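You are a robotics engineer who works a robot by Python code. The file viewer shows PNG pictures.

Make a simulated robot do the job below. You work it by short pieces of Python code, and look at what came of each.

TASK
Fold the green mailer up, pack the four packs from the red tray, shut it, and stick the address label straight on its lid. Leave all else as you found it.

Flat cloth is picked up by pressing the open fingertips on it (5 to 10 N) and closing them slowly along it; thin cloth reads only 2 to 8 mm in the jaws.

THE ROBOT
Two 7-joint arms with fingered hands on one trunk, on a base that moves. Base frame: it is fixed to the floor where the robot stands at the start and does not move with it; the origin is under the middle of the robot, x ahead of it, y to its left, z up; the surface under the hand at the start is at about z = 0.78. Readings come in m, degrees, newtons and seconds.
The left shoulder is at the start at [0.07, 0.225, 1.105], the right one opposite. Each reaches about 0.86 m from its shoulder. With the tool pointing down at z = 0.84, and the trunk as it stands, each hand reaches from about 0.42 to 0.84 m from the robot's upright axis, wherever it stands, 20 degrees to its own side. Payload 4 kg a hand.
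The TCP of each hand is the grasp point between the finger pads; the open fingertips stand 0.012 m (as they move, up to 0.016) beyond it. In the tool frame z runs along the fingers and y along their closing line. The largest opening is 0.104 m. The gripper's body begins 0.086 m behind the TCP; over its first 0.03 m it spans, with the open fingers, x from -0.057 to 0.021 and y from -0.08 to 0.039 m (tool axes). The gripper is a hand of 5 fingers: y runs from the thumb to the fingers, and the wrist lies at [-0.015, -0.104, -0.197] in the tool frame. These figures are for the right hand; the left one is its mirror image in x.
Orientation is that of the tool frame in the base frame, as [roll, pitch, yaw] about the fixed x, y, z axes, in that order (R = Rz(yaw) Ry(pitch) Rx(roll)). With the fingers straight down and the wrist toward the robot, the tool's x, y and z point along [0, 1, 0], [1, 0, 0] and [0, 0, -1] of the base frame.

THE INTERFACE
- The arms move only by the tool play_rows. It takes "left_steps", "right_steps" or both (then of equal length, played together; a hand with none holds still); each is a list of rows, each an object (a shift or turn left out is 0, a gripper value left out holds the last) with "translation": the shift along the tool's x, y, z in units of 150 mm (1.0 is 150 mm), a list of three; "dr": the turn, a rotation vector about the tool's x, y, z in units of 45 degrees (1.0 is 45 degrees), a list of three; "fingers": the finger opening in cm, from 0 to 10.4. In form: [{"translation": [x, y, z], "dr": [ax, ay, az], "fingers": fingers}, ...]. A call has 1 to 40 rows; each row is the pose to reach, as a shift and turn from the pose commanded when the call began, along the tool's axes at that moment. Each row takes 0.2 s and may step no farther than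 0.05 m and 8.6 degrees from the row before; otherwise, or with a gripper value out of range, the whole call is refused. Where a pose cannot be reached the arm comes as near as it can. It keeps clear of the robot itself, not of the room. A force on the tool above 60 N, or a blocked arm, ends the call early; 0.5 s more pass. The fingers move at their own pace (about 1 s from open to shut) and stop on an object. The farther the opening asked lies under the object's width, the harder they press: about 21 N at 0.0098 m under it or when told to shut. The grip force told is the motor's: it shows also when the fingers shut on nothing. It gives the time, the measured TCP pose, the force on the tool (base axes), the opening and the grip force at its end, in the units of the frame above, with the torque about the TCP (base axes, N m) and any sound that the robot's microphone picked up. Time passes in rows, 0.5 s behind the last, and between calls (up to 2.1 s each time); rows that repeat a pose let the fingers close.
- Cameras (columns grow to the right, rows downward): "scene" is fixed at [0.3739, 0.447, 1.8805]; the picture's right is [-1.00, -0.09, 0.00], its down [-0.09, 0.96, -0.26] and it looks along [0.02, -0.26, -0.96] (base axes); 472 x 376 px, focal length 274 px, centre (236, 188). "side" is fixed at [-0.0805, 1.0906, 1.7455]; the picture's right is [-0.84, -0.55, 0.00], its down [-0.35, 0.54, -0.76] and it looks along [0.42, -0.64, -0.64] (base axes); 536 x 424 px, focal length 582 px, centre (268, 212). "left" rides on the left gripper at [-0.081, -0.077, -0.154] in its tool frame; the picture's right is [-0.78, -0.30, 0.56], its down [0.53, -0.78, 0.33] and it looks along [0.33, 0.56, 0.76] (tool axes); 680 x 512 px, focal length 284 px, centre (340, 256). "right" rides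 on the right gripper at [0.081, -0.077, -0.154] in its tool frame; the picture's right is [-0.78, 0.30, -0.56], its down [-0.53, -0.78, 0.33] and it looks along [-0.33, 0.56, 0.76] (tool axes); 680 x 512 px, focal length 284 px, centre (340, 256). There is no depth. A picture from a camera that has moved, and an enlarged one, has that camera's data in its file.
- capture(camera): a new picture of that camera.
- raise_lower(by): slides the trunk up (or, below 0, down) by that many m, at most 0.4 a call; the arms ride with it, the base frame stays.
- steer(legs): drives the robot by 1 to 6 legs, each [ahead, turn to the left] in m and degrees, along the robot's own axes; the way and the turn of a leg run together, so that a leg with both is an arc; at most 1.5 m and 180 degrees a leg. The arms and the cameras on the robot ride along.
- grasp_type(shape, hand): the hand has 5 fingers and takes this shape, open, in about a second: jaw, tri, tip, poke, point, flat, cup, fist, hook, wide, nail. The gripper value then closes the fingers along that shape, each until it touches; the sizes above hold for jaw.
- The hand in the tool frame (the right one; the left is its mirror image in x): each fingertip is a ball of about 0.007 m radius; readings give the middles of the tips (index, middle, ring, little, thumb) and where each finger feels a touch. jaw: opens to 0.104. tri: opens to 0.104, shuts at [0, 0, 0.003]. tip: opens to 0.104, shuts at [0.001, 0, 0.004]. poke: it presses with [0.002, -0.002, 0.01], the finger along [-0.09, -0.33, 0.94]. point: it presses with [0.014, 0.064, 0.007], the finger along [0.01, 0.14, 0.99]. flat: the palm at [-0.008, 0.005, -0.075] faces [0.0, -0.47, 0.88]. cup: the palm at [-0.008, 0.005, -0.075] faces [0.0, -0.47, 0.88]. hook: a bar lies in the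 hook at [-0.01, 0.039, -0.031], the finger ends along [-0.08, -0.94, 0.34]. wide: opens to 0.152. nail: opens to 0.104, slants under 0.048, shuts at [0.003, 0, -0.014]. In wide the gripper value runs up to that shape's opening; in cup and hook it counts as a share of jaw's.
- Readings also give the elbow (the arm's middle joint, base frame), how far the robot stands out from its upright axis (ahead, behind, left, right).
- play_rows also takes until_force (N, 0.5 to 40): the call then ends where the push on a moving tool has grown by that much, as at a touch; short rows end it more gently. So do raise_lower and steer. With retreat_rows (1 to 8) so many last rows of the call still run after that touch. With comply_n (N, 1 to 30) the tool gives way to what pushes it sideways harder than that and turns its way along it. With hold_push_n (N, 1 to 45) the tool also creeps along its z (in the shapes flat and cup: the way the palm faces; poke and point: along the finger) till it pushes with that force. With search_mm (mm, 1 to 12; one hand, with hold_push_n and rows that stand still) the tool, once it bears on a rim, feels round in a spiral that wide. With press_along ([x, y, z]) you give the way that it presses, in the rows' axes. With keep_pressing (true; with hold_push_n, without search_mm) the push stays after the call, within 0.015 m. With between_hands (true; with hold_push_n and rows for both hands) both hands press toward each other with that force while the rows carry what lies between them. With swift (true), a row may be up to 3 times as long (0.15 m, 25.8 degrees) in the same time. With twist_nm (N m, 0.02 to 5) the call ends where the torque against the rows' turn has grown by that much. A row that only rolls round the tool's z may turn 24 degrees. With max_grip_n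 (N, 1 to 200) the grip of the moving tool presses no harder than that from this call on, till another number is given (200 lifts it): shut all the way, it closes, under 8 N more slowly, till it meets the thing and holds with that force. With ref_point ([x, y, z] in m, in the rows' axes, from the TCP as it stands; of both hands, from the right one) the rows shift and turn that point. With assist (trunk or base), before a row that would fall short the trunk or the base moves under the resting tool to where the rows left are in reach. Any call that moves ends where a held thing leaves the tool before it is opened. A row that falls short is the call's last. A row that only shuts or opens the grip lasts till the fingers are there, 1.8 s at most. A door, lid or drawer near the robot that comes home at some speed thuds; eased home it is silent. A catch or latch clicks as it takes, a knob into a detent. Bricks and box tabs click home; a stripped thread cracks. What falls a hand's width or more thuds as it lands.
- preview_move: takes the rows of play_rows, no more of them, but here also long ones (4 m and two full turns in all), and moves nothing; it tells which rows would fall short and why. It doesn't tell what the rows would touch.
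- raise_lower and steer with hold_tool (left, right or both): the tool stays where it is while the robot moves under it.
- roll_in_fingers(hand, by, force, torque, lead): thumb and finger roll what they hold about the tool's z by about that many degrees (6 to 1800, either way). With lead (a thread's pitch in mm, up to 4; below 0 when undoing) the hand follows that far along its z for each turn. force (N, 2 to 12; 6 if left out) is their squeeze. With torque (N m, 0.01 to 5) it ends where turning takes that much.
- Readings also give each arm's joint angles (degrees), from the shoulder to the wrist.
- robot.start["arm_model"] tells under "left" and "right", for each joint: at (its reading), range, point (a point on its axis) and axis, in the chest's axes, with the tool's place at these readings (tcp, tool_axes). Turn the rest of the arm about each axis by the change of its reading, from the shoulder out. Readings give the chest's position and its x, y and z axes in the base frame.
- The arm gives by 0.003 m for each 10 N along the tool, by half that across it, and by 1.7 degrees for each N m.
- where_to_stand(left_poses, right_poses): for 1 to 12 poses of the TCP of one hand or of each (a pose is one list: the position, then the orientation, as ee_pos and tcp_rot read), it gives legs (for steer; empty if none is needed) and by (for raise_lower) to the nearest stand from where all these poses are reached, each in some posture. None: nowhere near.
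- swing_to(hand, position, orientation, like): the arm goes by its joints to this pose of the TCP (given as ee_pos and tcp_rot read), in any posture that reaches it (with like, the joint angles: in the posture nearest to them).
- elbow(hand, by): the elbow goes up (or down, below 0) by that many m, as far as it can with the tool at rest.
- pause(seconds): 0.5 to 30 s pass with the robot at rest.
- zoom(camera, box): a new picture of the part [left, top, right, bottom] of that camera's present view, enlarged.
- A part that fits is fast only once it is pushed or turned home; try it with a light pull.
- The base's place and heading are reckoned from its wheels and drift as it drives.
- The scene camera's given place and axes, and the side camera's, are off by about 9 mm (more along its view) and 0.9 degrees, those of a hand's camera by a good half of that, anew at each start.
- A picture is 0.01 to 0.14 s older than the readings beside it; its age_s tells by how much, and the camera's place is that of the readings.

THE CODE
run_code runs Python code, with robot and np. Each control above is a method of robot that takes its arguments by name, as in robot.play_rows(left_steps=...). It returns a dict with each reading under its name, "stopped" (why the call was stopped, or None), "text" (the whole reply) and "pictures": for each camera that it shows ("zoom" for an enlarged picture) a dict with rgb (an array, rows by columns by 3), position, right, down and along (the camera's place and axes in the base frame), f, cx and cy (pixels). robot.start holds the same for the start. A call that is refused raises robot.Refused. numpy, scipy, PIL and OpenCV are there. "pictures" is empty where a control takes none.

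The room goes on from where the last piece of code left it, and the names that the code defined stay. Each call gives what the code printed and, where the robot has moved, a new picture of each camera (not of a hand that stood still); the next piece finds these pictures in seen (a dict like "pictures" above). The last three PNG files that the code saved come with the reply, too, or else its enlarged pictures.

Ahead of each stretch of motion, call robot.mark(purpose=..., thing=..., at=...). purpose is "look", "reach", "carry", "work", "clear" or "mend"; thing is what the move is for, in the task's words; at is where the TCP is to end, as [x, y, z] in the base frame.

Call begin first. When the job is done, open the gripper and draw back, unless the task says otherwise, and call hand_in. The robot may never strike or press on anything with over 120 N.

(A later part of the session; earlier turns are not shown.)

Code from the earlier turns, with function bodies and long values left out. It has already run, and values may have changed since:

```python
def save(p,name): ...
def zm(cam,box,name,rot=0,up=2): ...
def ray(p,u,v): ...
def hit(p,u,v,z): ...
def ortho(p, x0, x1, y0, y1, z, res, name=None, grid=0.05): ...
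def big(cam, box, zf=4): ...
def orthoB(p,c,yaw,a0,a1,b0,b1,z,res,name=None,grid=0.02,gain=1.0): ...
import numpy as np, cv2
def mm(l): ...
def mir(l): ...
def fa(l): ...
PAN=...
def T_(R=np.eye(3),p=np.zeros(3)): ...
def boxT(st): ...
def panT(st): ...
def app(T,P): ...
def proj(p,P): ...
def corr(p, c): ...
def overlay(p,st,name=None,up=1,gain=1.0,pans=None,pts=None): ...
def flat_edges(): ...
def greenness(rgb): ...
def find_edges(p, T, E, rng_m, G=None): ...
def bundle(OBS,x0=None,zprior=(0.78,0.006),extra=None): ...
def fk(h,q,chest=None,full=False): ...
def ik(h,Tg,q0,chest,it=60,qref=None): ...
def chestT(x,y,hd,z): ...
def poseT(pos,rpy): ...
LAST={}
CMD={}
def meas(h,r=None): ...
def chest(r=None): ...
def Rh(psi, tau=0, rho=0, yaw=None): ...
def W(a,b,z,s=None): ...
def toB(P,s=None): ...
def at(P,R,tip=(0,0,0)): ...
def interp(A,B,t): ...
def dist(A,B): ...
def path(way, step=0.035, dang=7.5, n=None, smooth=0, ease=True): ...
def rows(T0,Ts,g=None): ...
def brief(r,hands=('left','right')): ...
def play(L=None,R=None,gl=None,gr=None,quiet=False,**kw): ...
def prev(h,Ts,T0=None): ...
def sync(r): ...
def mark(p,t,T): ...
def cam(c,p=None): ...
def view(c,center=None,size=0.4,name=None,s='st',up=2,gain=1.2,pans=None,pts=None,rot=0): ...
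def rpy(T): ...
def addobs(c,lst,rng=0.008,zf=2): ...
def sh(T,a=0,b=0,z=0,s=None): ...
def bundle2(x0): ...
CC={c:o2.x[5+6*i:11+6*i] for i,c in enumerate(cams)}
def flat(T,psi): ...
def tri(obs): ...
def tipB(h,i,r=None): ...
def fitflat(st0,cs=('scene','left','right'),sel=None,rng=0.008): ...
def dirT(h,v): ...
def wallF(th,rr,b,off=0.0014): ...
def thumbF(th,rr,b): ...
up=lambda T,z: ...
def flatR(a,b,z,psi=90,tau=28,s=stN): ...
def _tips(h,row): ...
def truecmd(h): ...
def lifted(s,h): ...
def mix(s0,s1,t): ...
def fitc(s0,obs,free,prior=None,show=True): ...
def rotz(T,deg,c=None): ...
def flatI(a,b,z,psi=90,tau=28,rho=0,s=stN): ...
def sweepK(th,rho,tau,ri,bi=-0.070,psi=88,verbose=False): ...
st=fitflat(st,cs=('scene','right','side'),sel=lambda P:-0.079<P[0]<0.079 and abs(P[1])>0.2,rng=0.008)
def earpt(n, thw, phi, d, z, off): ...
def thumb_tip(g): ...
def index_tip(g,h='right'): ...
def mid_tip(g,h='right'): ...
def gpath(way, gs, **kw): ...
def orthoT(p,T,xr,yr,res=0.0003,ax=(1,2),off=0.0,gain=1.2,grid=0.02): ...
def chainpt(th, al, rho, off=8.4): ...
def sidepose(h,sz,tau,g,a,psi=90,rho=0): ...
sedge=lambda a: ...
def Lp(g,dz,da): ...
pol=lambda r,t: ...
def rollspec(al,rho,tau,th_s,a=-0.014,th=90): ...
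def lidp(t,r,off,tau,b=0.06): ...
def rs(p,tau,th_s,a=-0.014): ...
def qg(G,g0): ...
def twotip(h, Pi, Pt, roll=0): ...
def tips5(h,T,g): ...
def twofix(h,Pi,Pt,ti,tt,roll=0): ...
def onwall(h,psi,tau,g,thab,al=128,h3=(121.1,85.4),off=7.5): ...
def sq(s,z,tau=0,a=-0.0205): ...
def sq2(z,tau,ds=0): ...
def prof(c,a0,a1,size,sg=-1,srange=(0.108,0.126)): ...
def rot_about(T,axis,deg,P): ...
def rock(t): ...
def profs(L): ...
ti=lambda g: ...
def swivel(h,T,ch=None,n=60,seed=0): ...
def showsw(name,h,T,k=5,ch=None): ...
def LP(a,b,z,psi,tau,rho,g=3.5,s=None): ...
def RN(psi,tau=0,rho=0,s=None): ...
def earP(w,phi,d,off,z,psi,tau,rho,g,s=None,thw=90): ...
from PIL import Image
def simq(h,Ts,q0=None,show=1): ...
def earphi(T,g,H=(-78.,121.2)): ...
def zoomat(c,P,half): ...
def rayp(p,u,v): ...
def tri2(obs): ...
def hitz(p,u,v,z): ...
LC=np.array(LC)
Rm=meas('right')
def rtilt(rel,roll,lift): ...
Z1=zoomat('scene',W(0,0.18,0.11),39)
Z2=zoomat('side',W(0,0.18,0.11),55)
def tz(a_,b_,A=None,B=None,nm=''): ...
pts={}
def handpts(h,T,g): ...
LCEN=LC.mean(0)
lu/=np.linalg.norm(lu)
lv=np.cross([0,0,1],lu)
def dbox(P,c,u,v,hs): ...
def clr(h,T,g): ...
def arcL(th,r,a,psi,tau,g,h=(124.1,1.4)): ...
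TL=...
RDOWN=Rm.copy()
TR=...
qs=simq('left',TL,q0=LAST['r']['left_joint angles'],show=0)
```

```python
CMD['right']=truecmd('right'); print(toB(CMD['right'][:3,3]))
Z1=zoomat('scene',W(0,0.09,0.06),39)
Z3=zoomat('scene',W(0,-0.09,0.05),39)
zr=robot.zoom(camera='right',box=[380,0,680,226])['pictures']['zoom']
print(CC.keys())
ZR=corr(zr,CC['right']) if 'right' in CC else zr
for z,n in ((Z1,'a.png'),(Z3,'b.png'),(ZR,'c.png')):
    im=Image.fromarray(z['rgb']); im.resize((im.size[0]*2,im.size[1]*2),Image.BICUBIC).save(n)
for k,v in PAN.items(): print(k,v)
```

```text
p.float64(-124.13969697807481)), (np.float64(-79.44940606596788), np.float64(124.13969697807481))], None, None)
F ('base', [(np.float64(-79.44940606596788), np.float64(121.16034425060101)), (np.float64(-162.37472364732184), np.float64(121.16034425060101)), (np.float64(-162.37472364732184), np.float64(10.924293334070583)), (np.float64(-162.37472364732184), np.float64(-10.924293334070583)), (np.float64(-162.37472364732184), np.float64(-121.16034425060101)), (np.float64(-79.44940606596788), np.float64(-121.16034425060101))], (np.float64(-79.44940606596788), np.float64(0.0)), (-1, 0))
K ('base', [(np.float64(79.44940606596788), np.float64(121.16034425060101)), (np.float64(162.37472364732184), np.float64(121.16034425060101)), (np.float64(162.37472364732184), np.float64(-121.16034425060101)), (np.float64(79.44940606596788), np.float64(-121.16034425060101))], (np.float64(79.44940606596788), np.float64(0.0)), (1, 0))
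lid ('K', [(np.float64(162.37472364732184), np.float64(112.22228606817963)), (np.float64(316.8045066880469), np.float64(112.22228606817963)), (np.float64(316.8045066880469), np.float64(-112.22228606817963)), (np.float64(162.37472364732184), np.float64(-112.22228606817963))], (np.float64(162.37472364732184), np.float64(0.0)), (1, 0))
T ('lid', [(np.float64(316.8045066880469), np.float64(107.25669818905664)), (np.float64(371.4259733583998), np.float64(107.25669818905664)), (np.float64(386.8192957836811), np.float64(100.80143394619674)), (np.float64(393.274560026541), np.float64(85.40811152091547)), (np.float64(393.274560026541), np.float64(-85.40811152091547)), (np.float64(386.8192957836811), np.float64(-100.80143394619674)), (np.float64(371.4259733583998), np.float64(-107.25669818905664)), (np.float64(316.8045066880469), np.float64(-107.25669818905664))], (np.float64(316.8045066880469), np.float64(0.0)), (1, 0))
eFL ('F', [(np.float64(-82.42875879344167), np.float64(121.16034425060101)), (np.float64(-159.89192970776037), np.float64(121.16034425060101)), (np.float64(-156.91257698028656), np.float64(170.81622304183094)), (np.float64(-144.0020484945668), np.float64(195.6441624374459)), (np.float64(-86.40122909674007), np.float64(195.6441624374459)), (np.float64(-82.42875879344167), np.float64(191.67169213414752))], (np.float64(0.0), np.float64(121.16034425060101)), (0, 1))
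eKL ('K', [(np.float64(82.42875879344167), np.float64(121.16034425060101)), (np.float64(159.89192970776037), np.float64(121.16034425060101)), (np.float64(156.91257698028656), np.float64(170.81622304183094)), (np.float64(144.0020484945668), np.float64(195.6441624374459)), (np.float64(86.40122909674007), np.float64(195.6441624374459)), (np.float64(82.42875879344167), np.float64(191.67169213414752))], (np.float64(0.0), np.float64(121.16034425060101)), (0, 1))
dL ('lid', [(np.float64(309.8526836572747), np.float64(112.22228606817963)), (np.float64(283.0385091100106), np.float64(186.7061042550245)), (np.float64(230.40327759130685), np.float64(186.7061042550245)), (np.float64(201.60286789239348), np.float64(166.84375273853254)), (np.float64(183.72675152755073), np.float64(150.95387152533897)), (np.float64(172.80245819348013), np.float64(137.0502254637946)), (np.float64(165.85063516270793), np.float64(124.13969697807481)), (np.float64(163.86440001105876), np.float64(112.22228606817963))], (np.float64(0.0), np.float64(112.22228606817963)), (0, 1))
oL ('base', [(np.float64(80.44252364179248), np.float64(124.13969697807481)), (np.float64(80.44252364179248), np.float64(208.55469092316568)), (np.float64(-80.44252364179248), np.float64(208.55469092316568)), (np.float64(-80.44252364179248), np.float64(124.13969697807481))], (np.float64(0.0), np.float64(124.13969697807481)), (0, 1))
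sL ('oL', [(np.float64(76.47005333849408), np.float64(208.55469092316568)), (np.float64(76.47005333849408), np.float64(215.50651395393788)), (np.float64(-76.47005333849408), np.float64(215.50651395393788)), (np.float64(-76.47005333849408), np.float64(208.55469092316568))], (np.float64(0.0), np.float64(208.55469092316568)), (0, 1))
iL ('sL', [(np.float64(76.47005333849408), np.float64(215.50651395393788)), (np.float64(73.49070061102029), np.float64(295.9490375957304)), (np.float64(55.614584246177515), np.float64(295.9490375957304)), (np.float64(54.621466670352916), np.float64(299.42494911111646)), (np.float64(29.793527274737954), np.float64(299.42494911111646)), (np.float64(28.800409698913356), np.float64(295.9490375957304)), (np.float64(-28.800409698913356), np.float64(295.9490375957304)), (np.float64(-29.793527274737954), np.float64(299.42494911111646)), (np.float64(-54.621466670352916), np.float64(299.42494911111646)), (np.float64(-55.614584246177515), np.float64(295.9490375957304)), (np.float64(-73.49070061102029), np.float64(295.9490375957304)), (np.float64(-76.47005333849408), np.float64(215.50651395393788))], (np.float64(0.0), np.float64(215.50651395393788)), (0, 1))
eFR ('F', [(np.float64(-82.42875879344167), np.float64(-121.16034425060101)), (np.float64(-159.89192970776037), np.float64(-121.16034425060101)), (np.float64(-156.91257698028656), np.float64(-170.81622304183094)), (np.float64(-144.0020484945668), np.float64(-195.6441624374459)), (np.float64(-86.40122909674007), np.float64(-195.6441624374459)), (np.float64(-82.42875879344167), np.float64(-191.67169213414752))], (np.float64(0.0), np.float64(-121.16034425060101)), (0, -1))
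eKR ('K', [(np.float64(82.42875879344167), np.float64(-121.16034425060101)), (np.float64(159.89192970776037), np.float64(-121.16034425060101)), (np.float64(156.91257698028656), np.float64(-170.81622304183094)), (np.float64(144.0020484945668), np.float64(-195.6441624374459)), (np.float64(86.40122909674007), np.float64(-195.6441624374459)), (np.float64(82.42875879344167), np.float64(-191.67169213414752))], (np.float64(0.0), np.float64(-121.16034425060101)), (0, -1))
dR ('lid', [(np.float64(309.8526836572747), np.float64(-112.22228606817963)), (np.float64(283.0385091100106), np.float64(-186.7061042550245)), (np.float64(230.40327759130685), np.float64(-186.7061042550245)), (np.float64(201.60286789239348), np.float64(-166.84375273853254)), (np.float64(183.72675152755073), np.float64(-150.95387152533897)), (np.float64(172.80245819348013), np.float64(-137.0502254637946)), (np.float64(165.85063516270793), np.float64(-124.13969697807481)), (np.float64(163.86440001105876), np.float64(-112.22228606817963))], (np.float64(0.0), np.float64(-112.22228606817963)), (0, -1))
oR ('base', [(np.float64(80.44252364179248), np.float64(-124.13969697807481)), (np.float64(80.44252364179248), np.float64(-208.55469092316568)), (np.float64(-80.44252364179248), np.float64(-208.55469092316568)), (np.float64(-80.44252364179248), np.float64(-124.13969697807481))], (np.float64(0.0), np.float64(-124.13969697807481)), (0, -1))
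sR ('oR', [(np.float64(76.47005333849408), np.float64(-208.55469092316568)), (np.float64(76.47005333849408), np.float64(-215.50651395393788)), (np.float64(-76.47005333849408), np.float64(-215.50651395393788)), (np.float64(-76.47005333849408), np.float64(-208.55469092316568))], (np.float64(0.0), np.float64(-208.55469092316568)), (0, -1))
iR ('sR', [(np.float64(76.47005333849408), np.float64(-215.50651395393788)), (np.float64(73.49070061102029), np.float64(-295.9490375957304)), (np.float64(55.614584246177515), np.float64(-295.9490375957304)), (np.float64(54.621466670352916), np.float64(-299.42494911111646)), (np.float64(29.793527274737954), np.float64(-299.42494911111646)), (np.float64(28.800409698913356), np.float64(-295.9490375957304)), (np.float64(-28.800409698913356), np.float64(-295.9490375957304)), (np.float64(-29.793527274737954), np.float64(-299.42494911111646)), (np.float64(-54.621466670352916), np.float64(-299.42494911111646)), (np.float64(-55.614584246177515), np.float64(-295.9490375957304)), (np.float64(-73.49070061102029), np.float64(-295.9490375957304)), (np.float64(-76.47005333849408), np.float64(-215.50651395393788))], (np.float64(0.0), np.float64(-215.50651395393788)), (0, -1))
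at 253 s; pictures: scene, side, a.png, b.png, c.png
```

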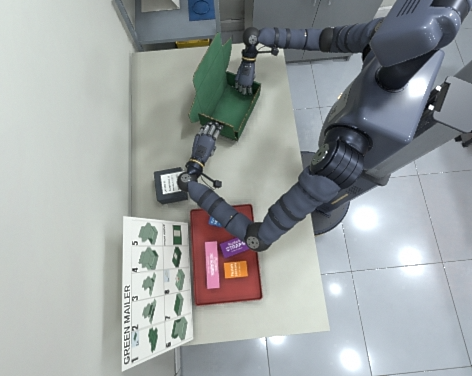

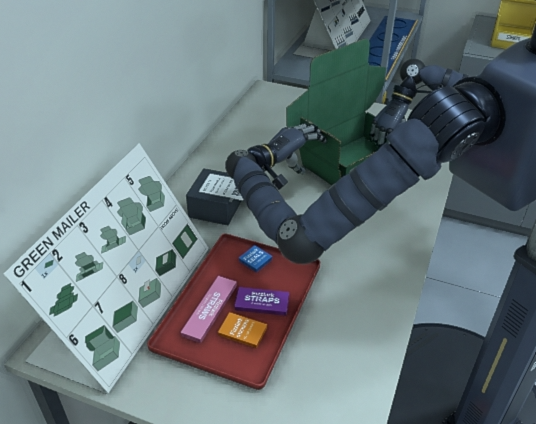

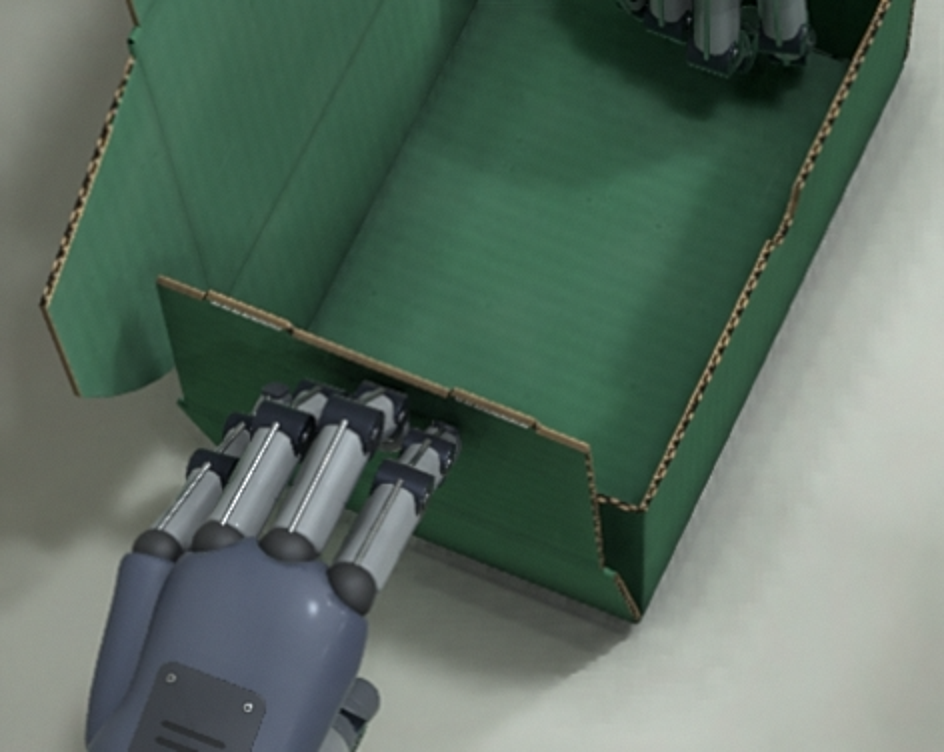

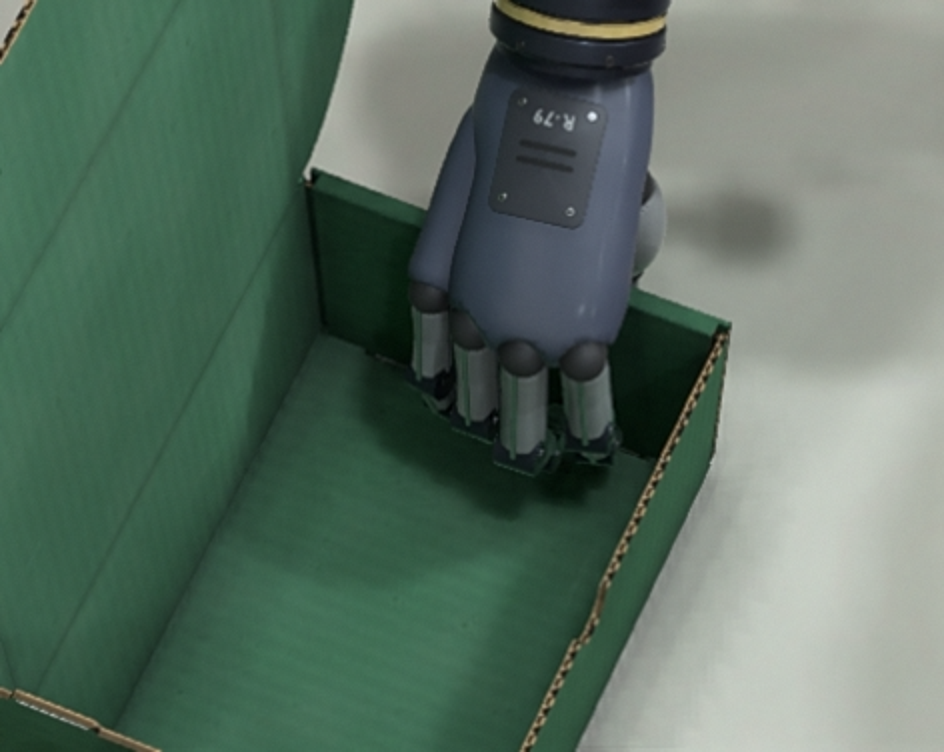

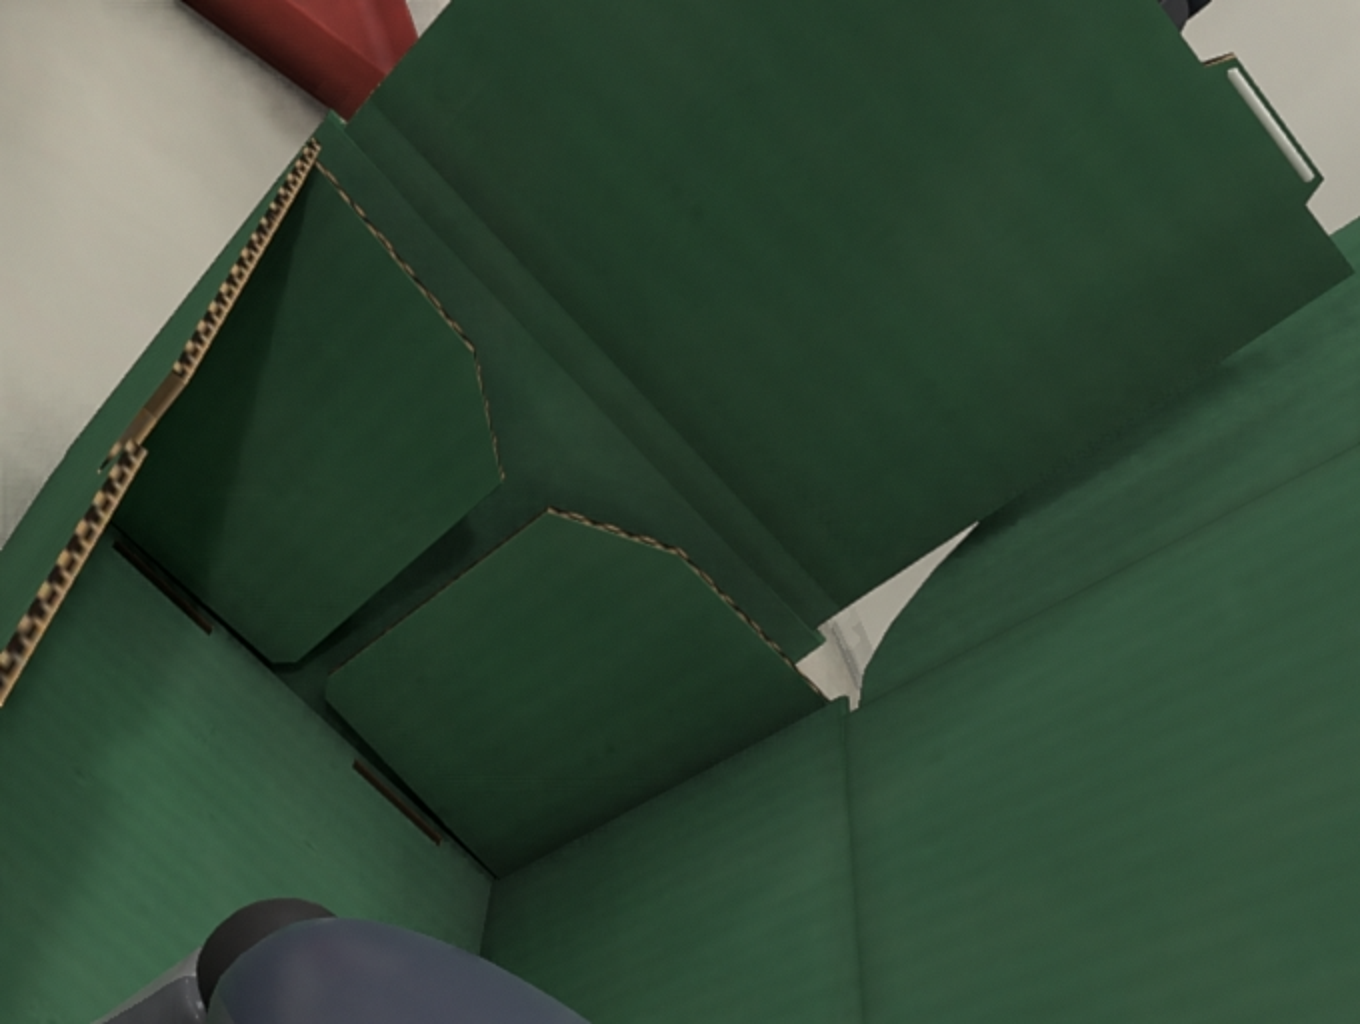

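```python
for z in (Z1,Z3,ZR): z['up']=2
obs=[(Z1,641,507,'F',(-162.4,121.2)),(Z1,638,621,'oL',(-80.4,124.1)),(Z1,617,574,'oL',(-80.4,208.6)),(Z1,179,402,'oL',(80.4,208.6)),(Z1,587,446,'iL',(-73.5,295.9)),(Z1,160,279,'iL',(73.5,295.9)),
(Z1,44,303,'dL',(283,186.7)),(Z1,78,395,'dL',(230.4,186.7)),(Z1,134,60,'dL',(309.9,112.2)),
(Z3,724,336,'F',(-162.4,-121.2)),(Z3,729,323,'oR',(-80.4,-208.6)),(Z3,313,172,'oR',(80.4,-208.6))]
obsR=[(ZR,315,143,'F',(-162.4,121.2)),(ZR,848,700,'K',(162.4,121.2)),(ZR,333,113,'oL',(-80.4,208.6)),(ZR,824,642,'oL',(80.4,208.6)),(ZR,1354,270,'iL',(73.5,295.9))]
s0=dict(st); s0.update(oL=80,iL=2,sL=2,eFL=89,eKL=86)
s1=fitc(s0,obs,['x','y','yaw','F','oL','iL','lid'])
s2=fitc(s0,obs+obsR,['x','y','yaw','F','K','oL','iL','lid'])
print(s1);print(s2)
overlay(ZR,s1,'a.png',up=2)
```

```text
{'x': (0.4618, 0.0006), 'y': (-0.1903, 0.0007), 'yaw': (-17.9, 0.2), 'F': (89.9, 0.9), 'oL': (75.3, 0.9), 'iL': (12.8, 2.0), 'lid': (-4.7, 0.6)} res mm [0.7 1.  1.5 0.4 0.2 0.3 0.7 2.  2.3 0.6 0.6 0.4]
{'x': (0.4619, 0.0007), 'y': (-0.1895, 0.0007), 'yaw': (-17.8, 0.2), 'F': (89.8, 0.9), 'K': (87.3, 2.0), 'oL': (76.1, 0.9), 'iL': (11.4, 2.0), 'lid': (0.5, 3.3)} res mm [1.4 1.7 1.  0.9 0.4 0.  1.4 0.2 1.3 0.5 1.1 0.4 3.  4.2 2.9 2.6 4.6]
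{'x': 0.4618392909221433, 'y': -0.19028289767635068, 'yaw': -17.89165059116791, 'z': 0.78, 'F': 89.89019982126855, 'K': 90.5, 'pitch': 0, 'roll': 0, 'lid': -4.713376196710364, 'oR': 90, 'sR': 82, 'eKR': 90, 'dR': 0, 'eFR': 90, 'iR': 98, 'oL': 75.25821147348388, 'eKL': 86, 'eFL': 89, 'iL': 12.808636560662839, 'sL': 2}
{'x': 0.4618983364174937, 'y': -0.18950438119953456, 'yaw': -17.805118997685362, 'z': 0.78, 'F': 89.77629368475979, 'K': 87.33883557163097, 'pitch': 0, 'roll': 0, 'lid': 0.5257062948955942, 'oR': 90, 'sR': 82, 'eKR': 90, 'dR': 0, 'eFR': 90, 'iR': 98, 'oL': 76.10171067779865, 'eKL': 86, 'eFL': 89, 'iL': 11.38614870986638, 'sL': 2}
at 253 s; pictures: a.png
```

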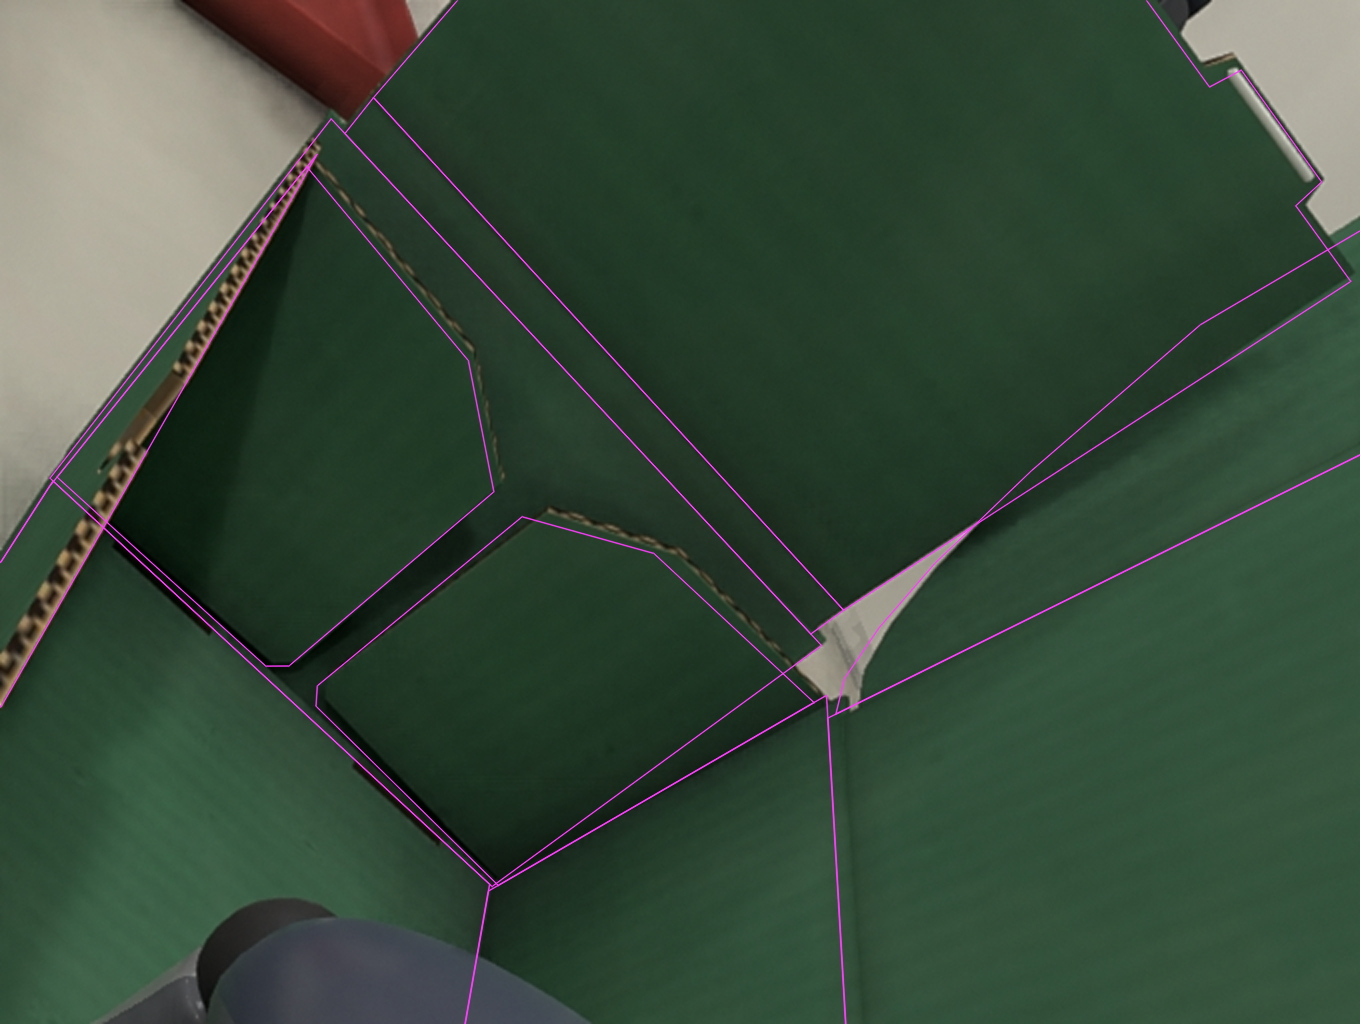

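```python
zl=robot.zoom(camera='left',box=[310,180,550,361])['pictures']['zoom']; ZL=corr(zl,CC['left']) if 'left' in CC else zl; ZL['up']=2
Z2=zoomat('side',W(0,0.12,0.07),48); Z2['up']=2
s2['K']=87.5; s2['lid']=0
overlay(ZL,s2,'a.png',up=2,gain=1.5); overlay(Z2,s2,'b.png',up=2,gain=1.3)
```

```text
at 253 s; pictures: a.png, b.png
```

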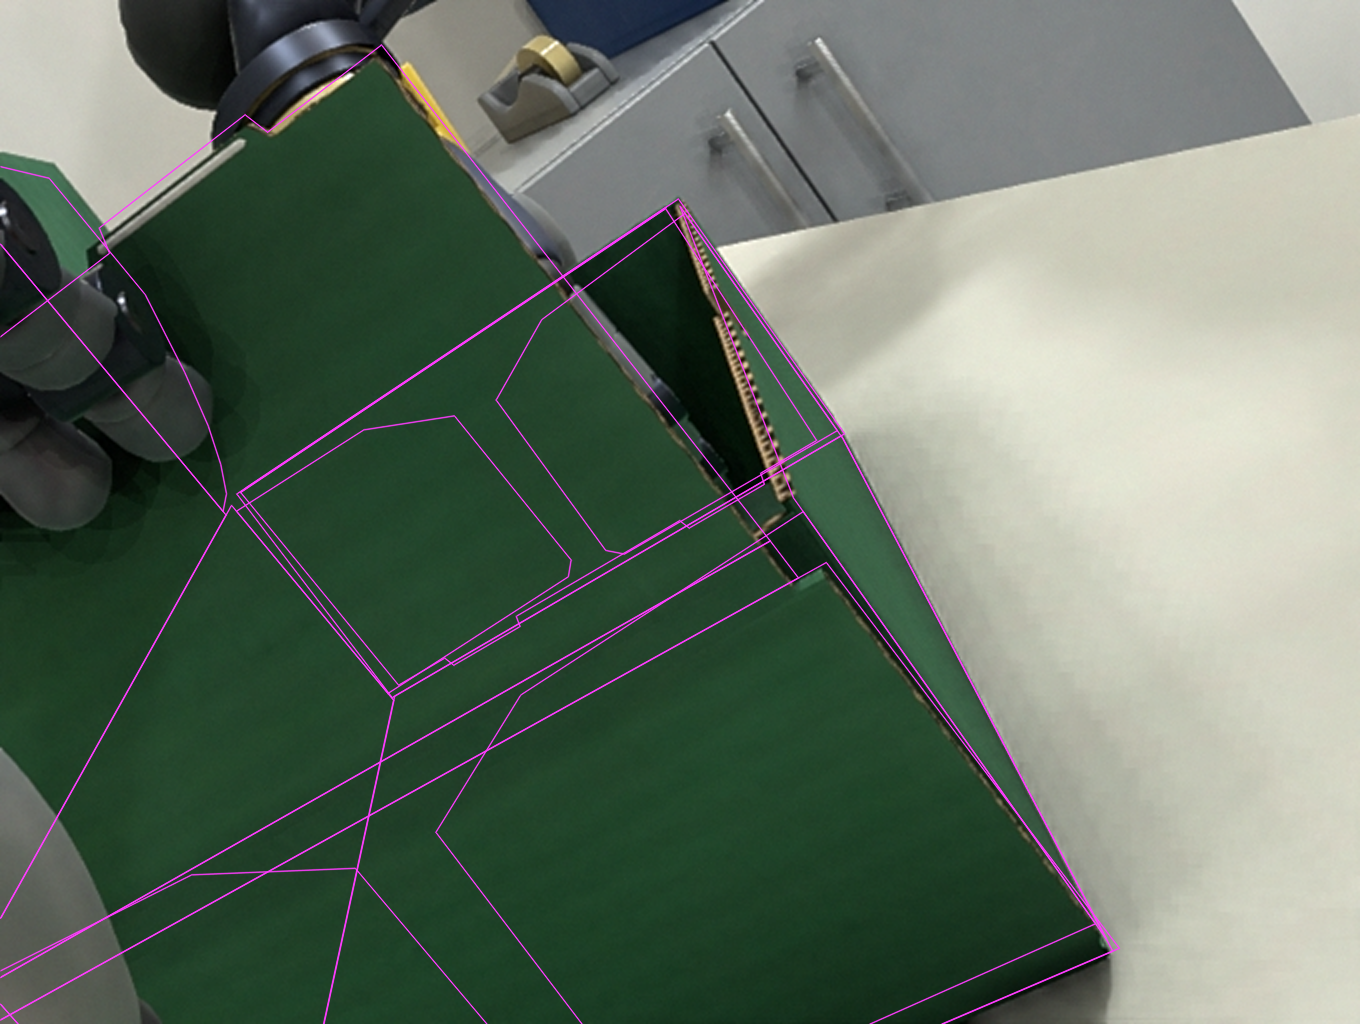

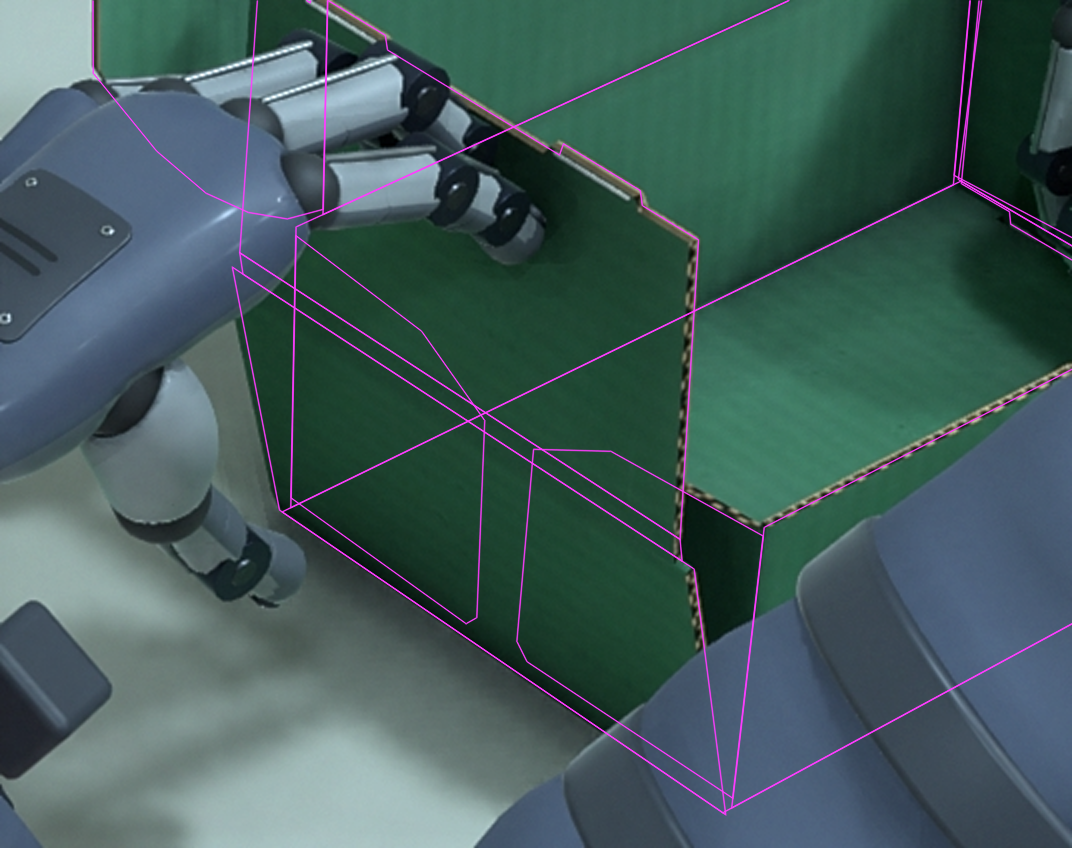

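```python
st.update(s2); st['K']=88; SN=dict(st)
def rollL(P,tau,ths=134,a=-20,gmax=8.6):
    lo,hi=0.3,10.4
    for _ in range(30):
        g=(lo+hi)/2; T=LP(a,P[0],P[1],-90,tau,0,g)
        s=toB(T[:3,:3]@np.array(thumb_tip(g/100))+T[:3,3])[1]*1000
        if s>ths: hi=g
        else: lo=g
    g=min(g,gmax); return LP(a,P[0],P[1],-90,tau,0,g),g
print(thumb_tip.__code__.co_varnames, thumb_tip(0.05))
spec=[(84,12,66,47),(89,16,68,46),(90,30,68,43),(90,45,68,39),(90,60,67,35),(90,75,66,29),(90,90,65,23),(90,105,65,17),(90,120,65,11),(90,135,66,5),(90,148,67,1),(90,157,67.5,-2)]
RL=[rollL(chainpt(th,al,rho),tau,gmax=8.0 if al<40 else 8.5) for th,al,rho,tau in spec]
print(np.array(tips5('left',CMD['left'],8))[[0,4]].tolist())
for s_,(T,g) in zip(spec,RL): print(s_,round(g,2),np.array(tips5('left',T,g))[[0,3,4]].tolist(),np.round(toB(T[:3,3])*1000))
print(prev('left',[T for T,g in RL]))
qs=simq('left',[T for T,g in RL],q0=LAST['r']['left_joint angles'],show=0); print(np.round(qs[-1]))
```

```text
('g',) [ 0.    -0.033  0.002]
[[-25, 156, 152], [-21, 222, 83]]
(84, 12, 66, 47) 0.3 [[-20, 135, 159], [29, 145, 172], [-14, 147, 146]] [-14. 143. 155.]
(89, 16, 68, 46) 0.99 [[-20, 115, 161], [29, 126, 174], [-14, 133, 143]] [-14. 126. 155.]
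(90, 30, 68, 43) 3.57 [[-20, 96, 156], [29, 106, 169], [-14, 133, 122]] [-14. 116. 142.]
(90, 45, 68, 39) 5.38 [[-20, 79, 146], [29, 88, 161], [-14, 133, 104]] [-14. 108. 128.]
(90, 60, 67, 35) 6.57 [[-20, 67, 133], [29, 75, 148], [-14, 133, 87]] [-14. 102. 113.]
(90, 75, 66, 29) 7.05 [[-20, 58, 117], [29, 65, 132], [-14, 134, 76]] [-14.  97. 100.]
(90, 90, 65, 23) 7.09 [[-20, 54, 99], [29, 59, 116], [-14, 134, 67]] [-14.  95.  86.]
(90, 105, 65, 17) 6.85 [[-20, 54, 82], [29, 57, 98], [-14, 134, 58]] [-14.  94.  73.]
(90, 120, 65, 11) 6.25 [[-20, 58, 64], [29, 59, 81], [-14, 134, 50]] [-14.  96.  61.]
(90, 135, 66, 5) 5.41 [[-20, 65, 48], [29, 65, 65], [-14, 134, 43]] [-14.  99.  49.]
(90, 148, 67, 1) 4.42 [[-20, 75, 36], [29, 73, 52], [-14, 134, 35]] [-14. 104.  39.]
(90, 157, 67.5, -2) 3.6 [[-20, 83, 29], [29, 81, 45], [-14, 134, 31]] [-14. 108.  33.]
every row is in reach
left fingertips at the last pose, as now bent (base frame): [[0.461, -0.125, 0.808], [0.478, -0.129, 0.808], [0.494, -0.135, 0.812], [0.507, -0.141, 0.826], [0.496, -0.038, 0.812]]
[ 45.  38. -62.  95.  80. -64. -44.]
at 253 s; pictures: scene, side
```

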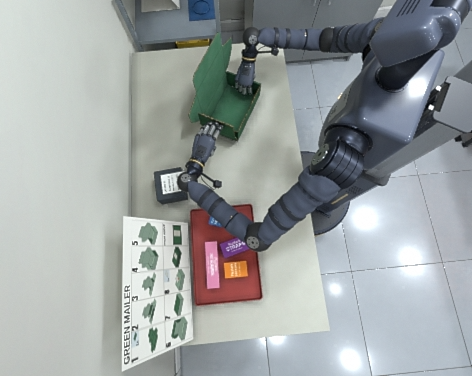

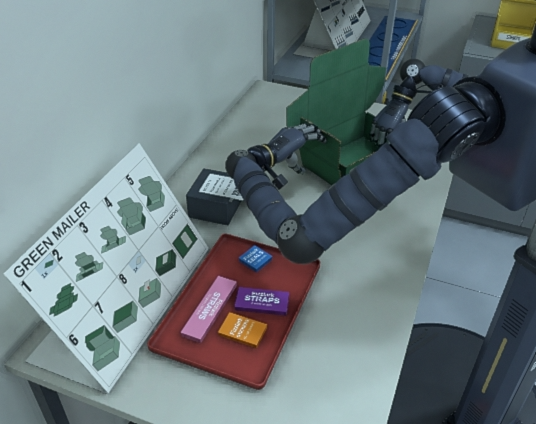

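```python
Gs=[8,8,7.6,7.6,7.1,7.1,7.1,6.75,6.25,5.4,4.4,3.6]
TL=[LP(-20,*chainpt(th,al,rho),-90,tau,0,g) for (th,al,rho,tau),g in zip(spec,Gs)]
for T,g in zip(TL,Gs): print(g,np.array(tips5('left',T,g))[[0,4]].tolist())
mark('work','roll the left inner wall of the green mailer over the ears',TL[-1])
r=play(L=TL,gl=Gs,until_force=9)
st.update(oL=89,sL=90,iL=67)
zr=robot.zoom(camera='right',box=[380,30,640,226])['pictures']['zoom']; ZR=corr(zr,CC['right']) if 'right' in CC else zr; ZR['up']=2
overlay(ZR,st,'a.png',up=2,gain=1.4)
view('scene',center=W(0,0.06,0.05),size=0.36,name='b.png')
```

```text
8 [[-20, 135, 159], [-14, 200, 90]]
8 [[-20, 115, 161], [-14, 182, 93]]
7.6 [[-20, 96, 156], [-14, 163, 94]]
7.6 [[-20, 79, 146], [-14, 151, 90]]
7.1 [[-20, 67, 133], [-14, 138, 84]]
7.1 [[-20, 58, 117], [-14, 134, 76]]
7.1 [[-20, 54, 99], [-14, 134, 66]]
6.75 [[-20, 54, 82], [-14, 133, 58]]
6.25 [[-20, 58, 64], [-14, 134, 50]]
5.4 [[-20, 65, 48], [-14, 134, 43]]
4.4 [[-20, 75, 36], [-14, 134, 35]]
3.6 [[-20, 83, 29], [-14, 134, 31]]
t=260.6 stopped=None
 l B=[-13.6 108.4  35.3] F_B=[-0.5  2.1  2.9] gap=0.0375 gf=9.6 q=[44, 38, -60, 96, 79, -64, -44] err=2.2mm 0.3deg
 r B=[ -30.5 -118.9   13. ] F_B=[-1.7 -1.5 26.4] gap=0.0081 gf=21.0 q=[34, 27, -39, 84, 74, -87, -65] err=15.2mm 0.7deg
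  | left_touch: [[-0.006, 0.0184, 0.0058], -, -, -, [-0.0003, -0.0166, 0.0025]]
  | right_touch: [[0.0055, 0.0076, 0.0065], [-0.0113, 0.0034, 0.0025], [-0.0261, 0.0013, -0.0001], -, [0.0007, -0.0045, 0.0022]]
  | left joints allow a turn about the tool's z of: [150.0, -150.0]
  | stops so far: 1, the hardest at 61 N
at 261 s; pictures: scene, left, side, a.png, b.png
```

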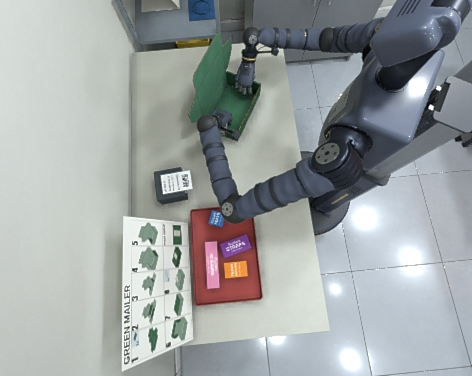

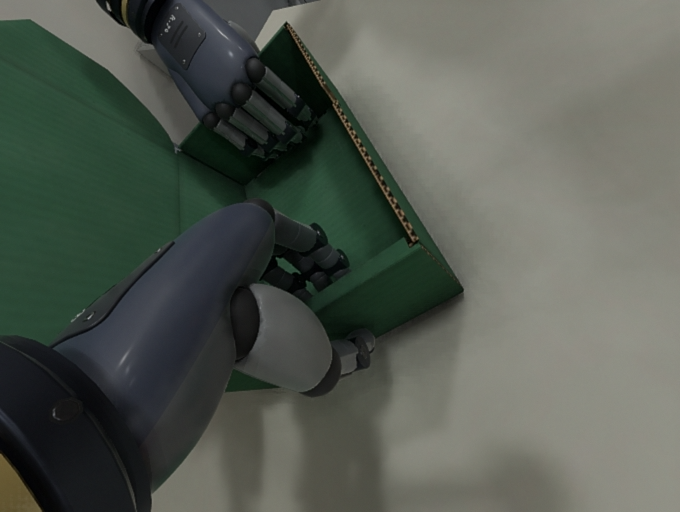

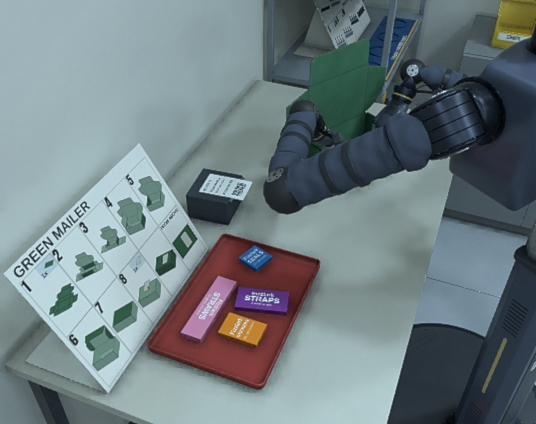

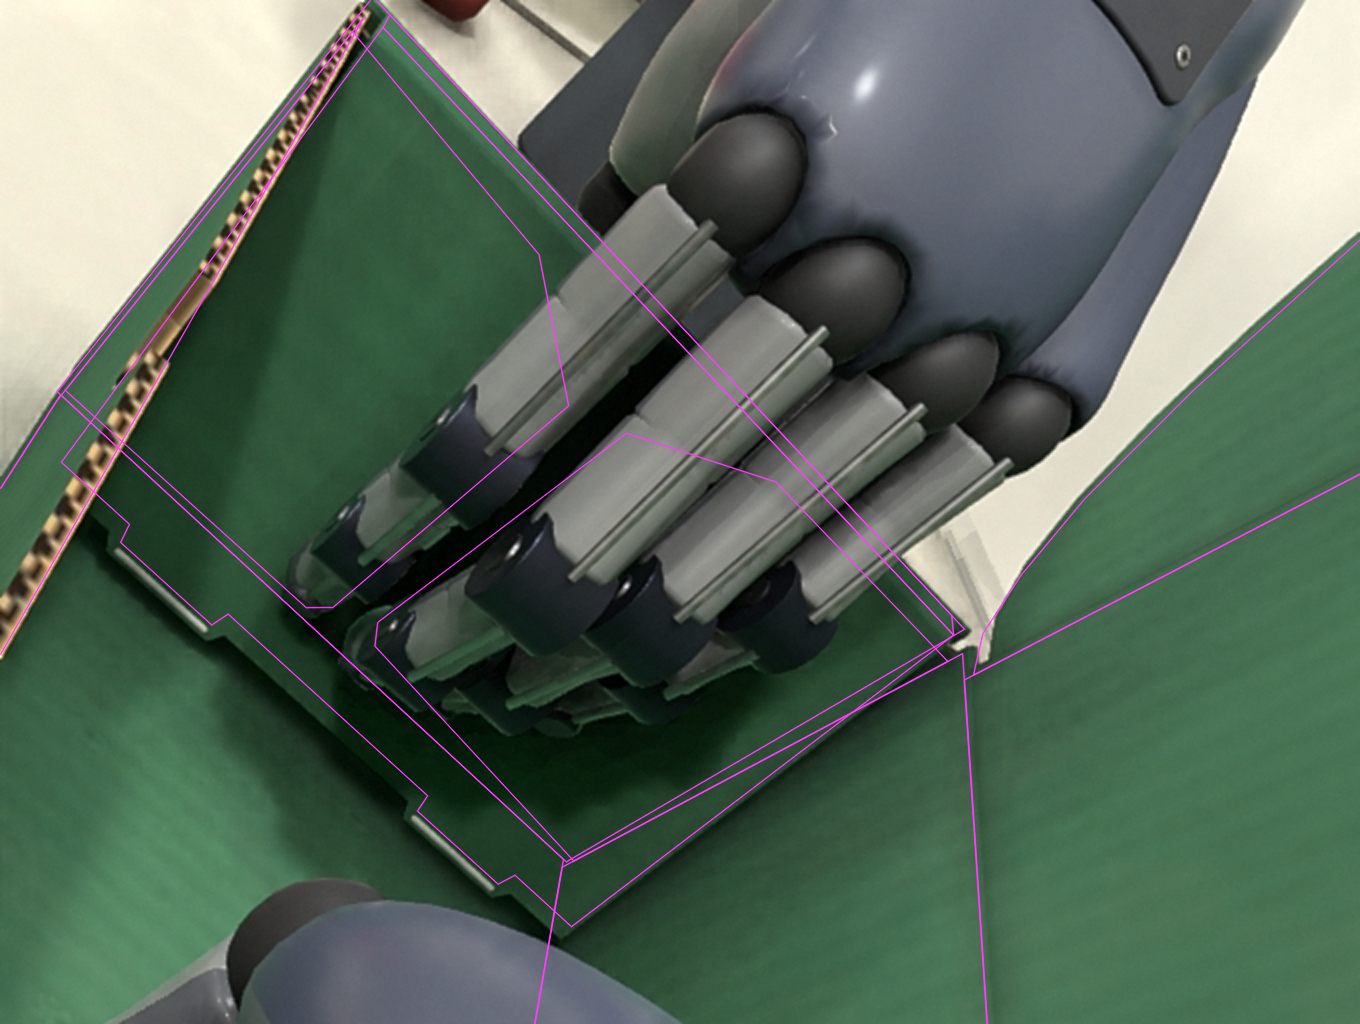

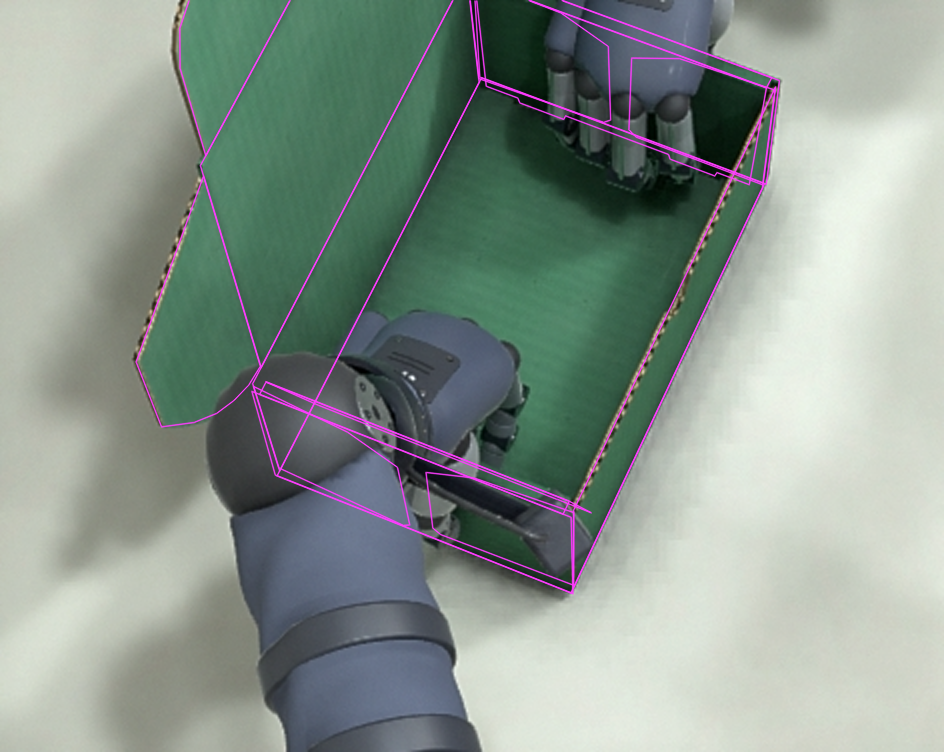

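```python
zr=robot.zoom(camera='right',box=[390,115,500,215])['pictures']['zoom']; ZR=corr(zr,CC['right']) if 'right' in CC else zr; ZR['up']=2
im=Image.fromarray(np.clip(ZR['rgb']*1.6,0,255).astype(np.uint8)); im.resize((im.size[0]*2,im.size[1]*2),Image.BICUBIC).save('a.png')
zl=robot.zoom(camera='left',box=[360,210,474,300])['pictures']['zoom']; ZL=corr(zl,CC['left']) if 'left' in CC else zl; ZL['up']=2
im=Image.fromarray(np.clip(ZL['rgb']*1.5,0,255).astype(np.uint8)); im.resize((im.size[0]*2,im.size[1]*2),Image.BICUBIC).save('b.png')
overlay(ZL,st,'c.png',up=2,gain=1.5)
print([np.round(tipB('left',i),4) for i in range(5)])
```

```text
[array([-19.8,  85.9,  29.6]), array([-2.3, 80.5, 30.2]), array([13.1, 83. , 34.8]), array([28.4, 81.9, 46. ]), array([-13.9, 130.2,  34. ])]
at 261 s; pictures: a.png, b.png, c.png
```

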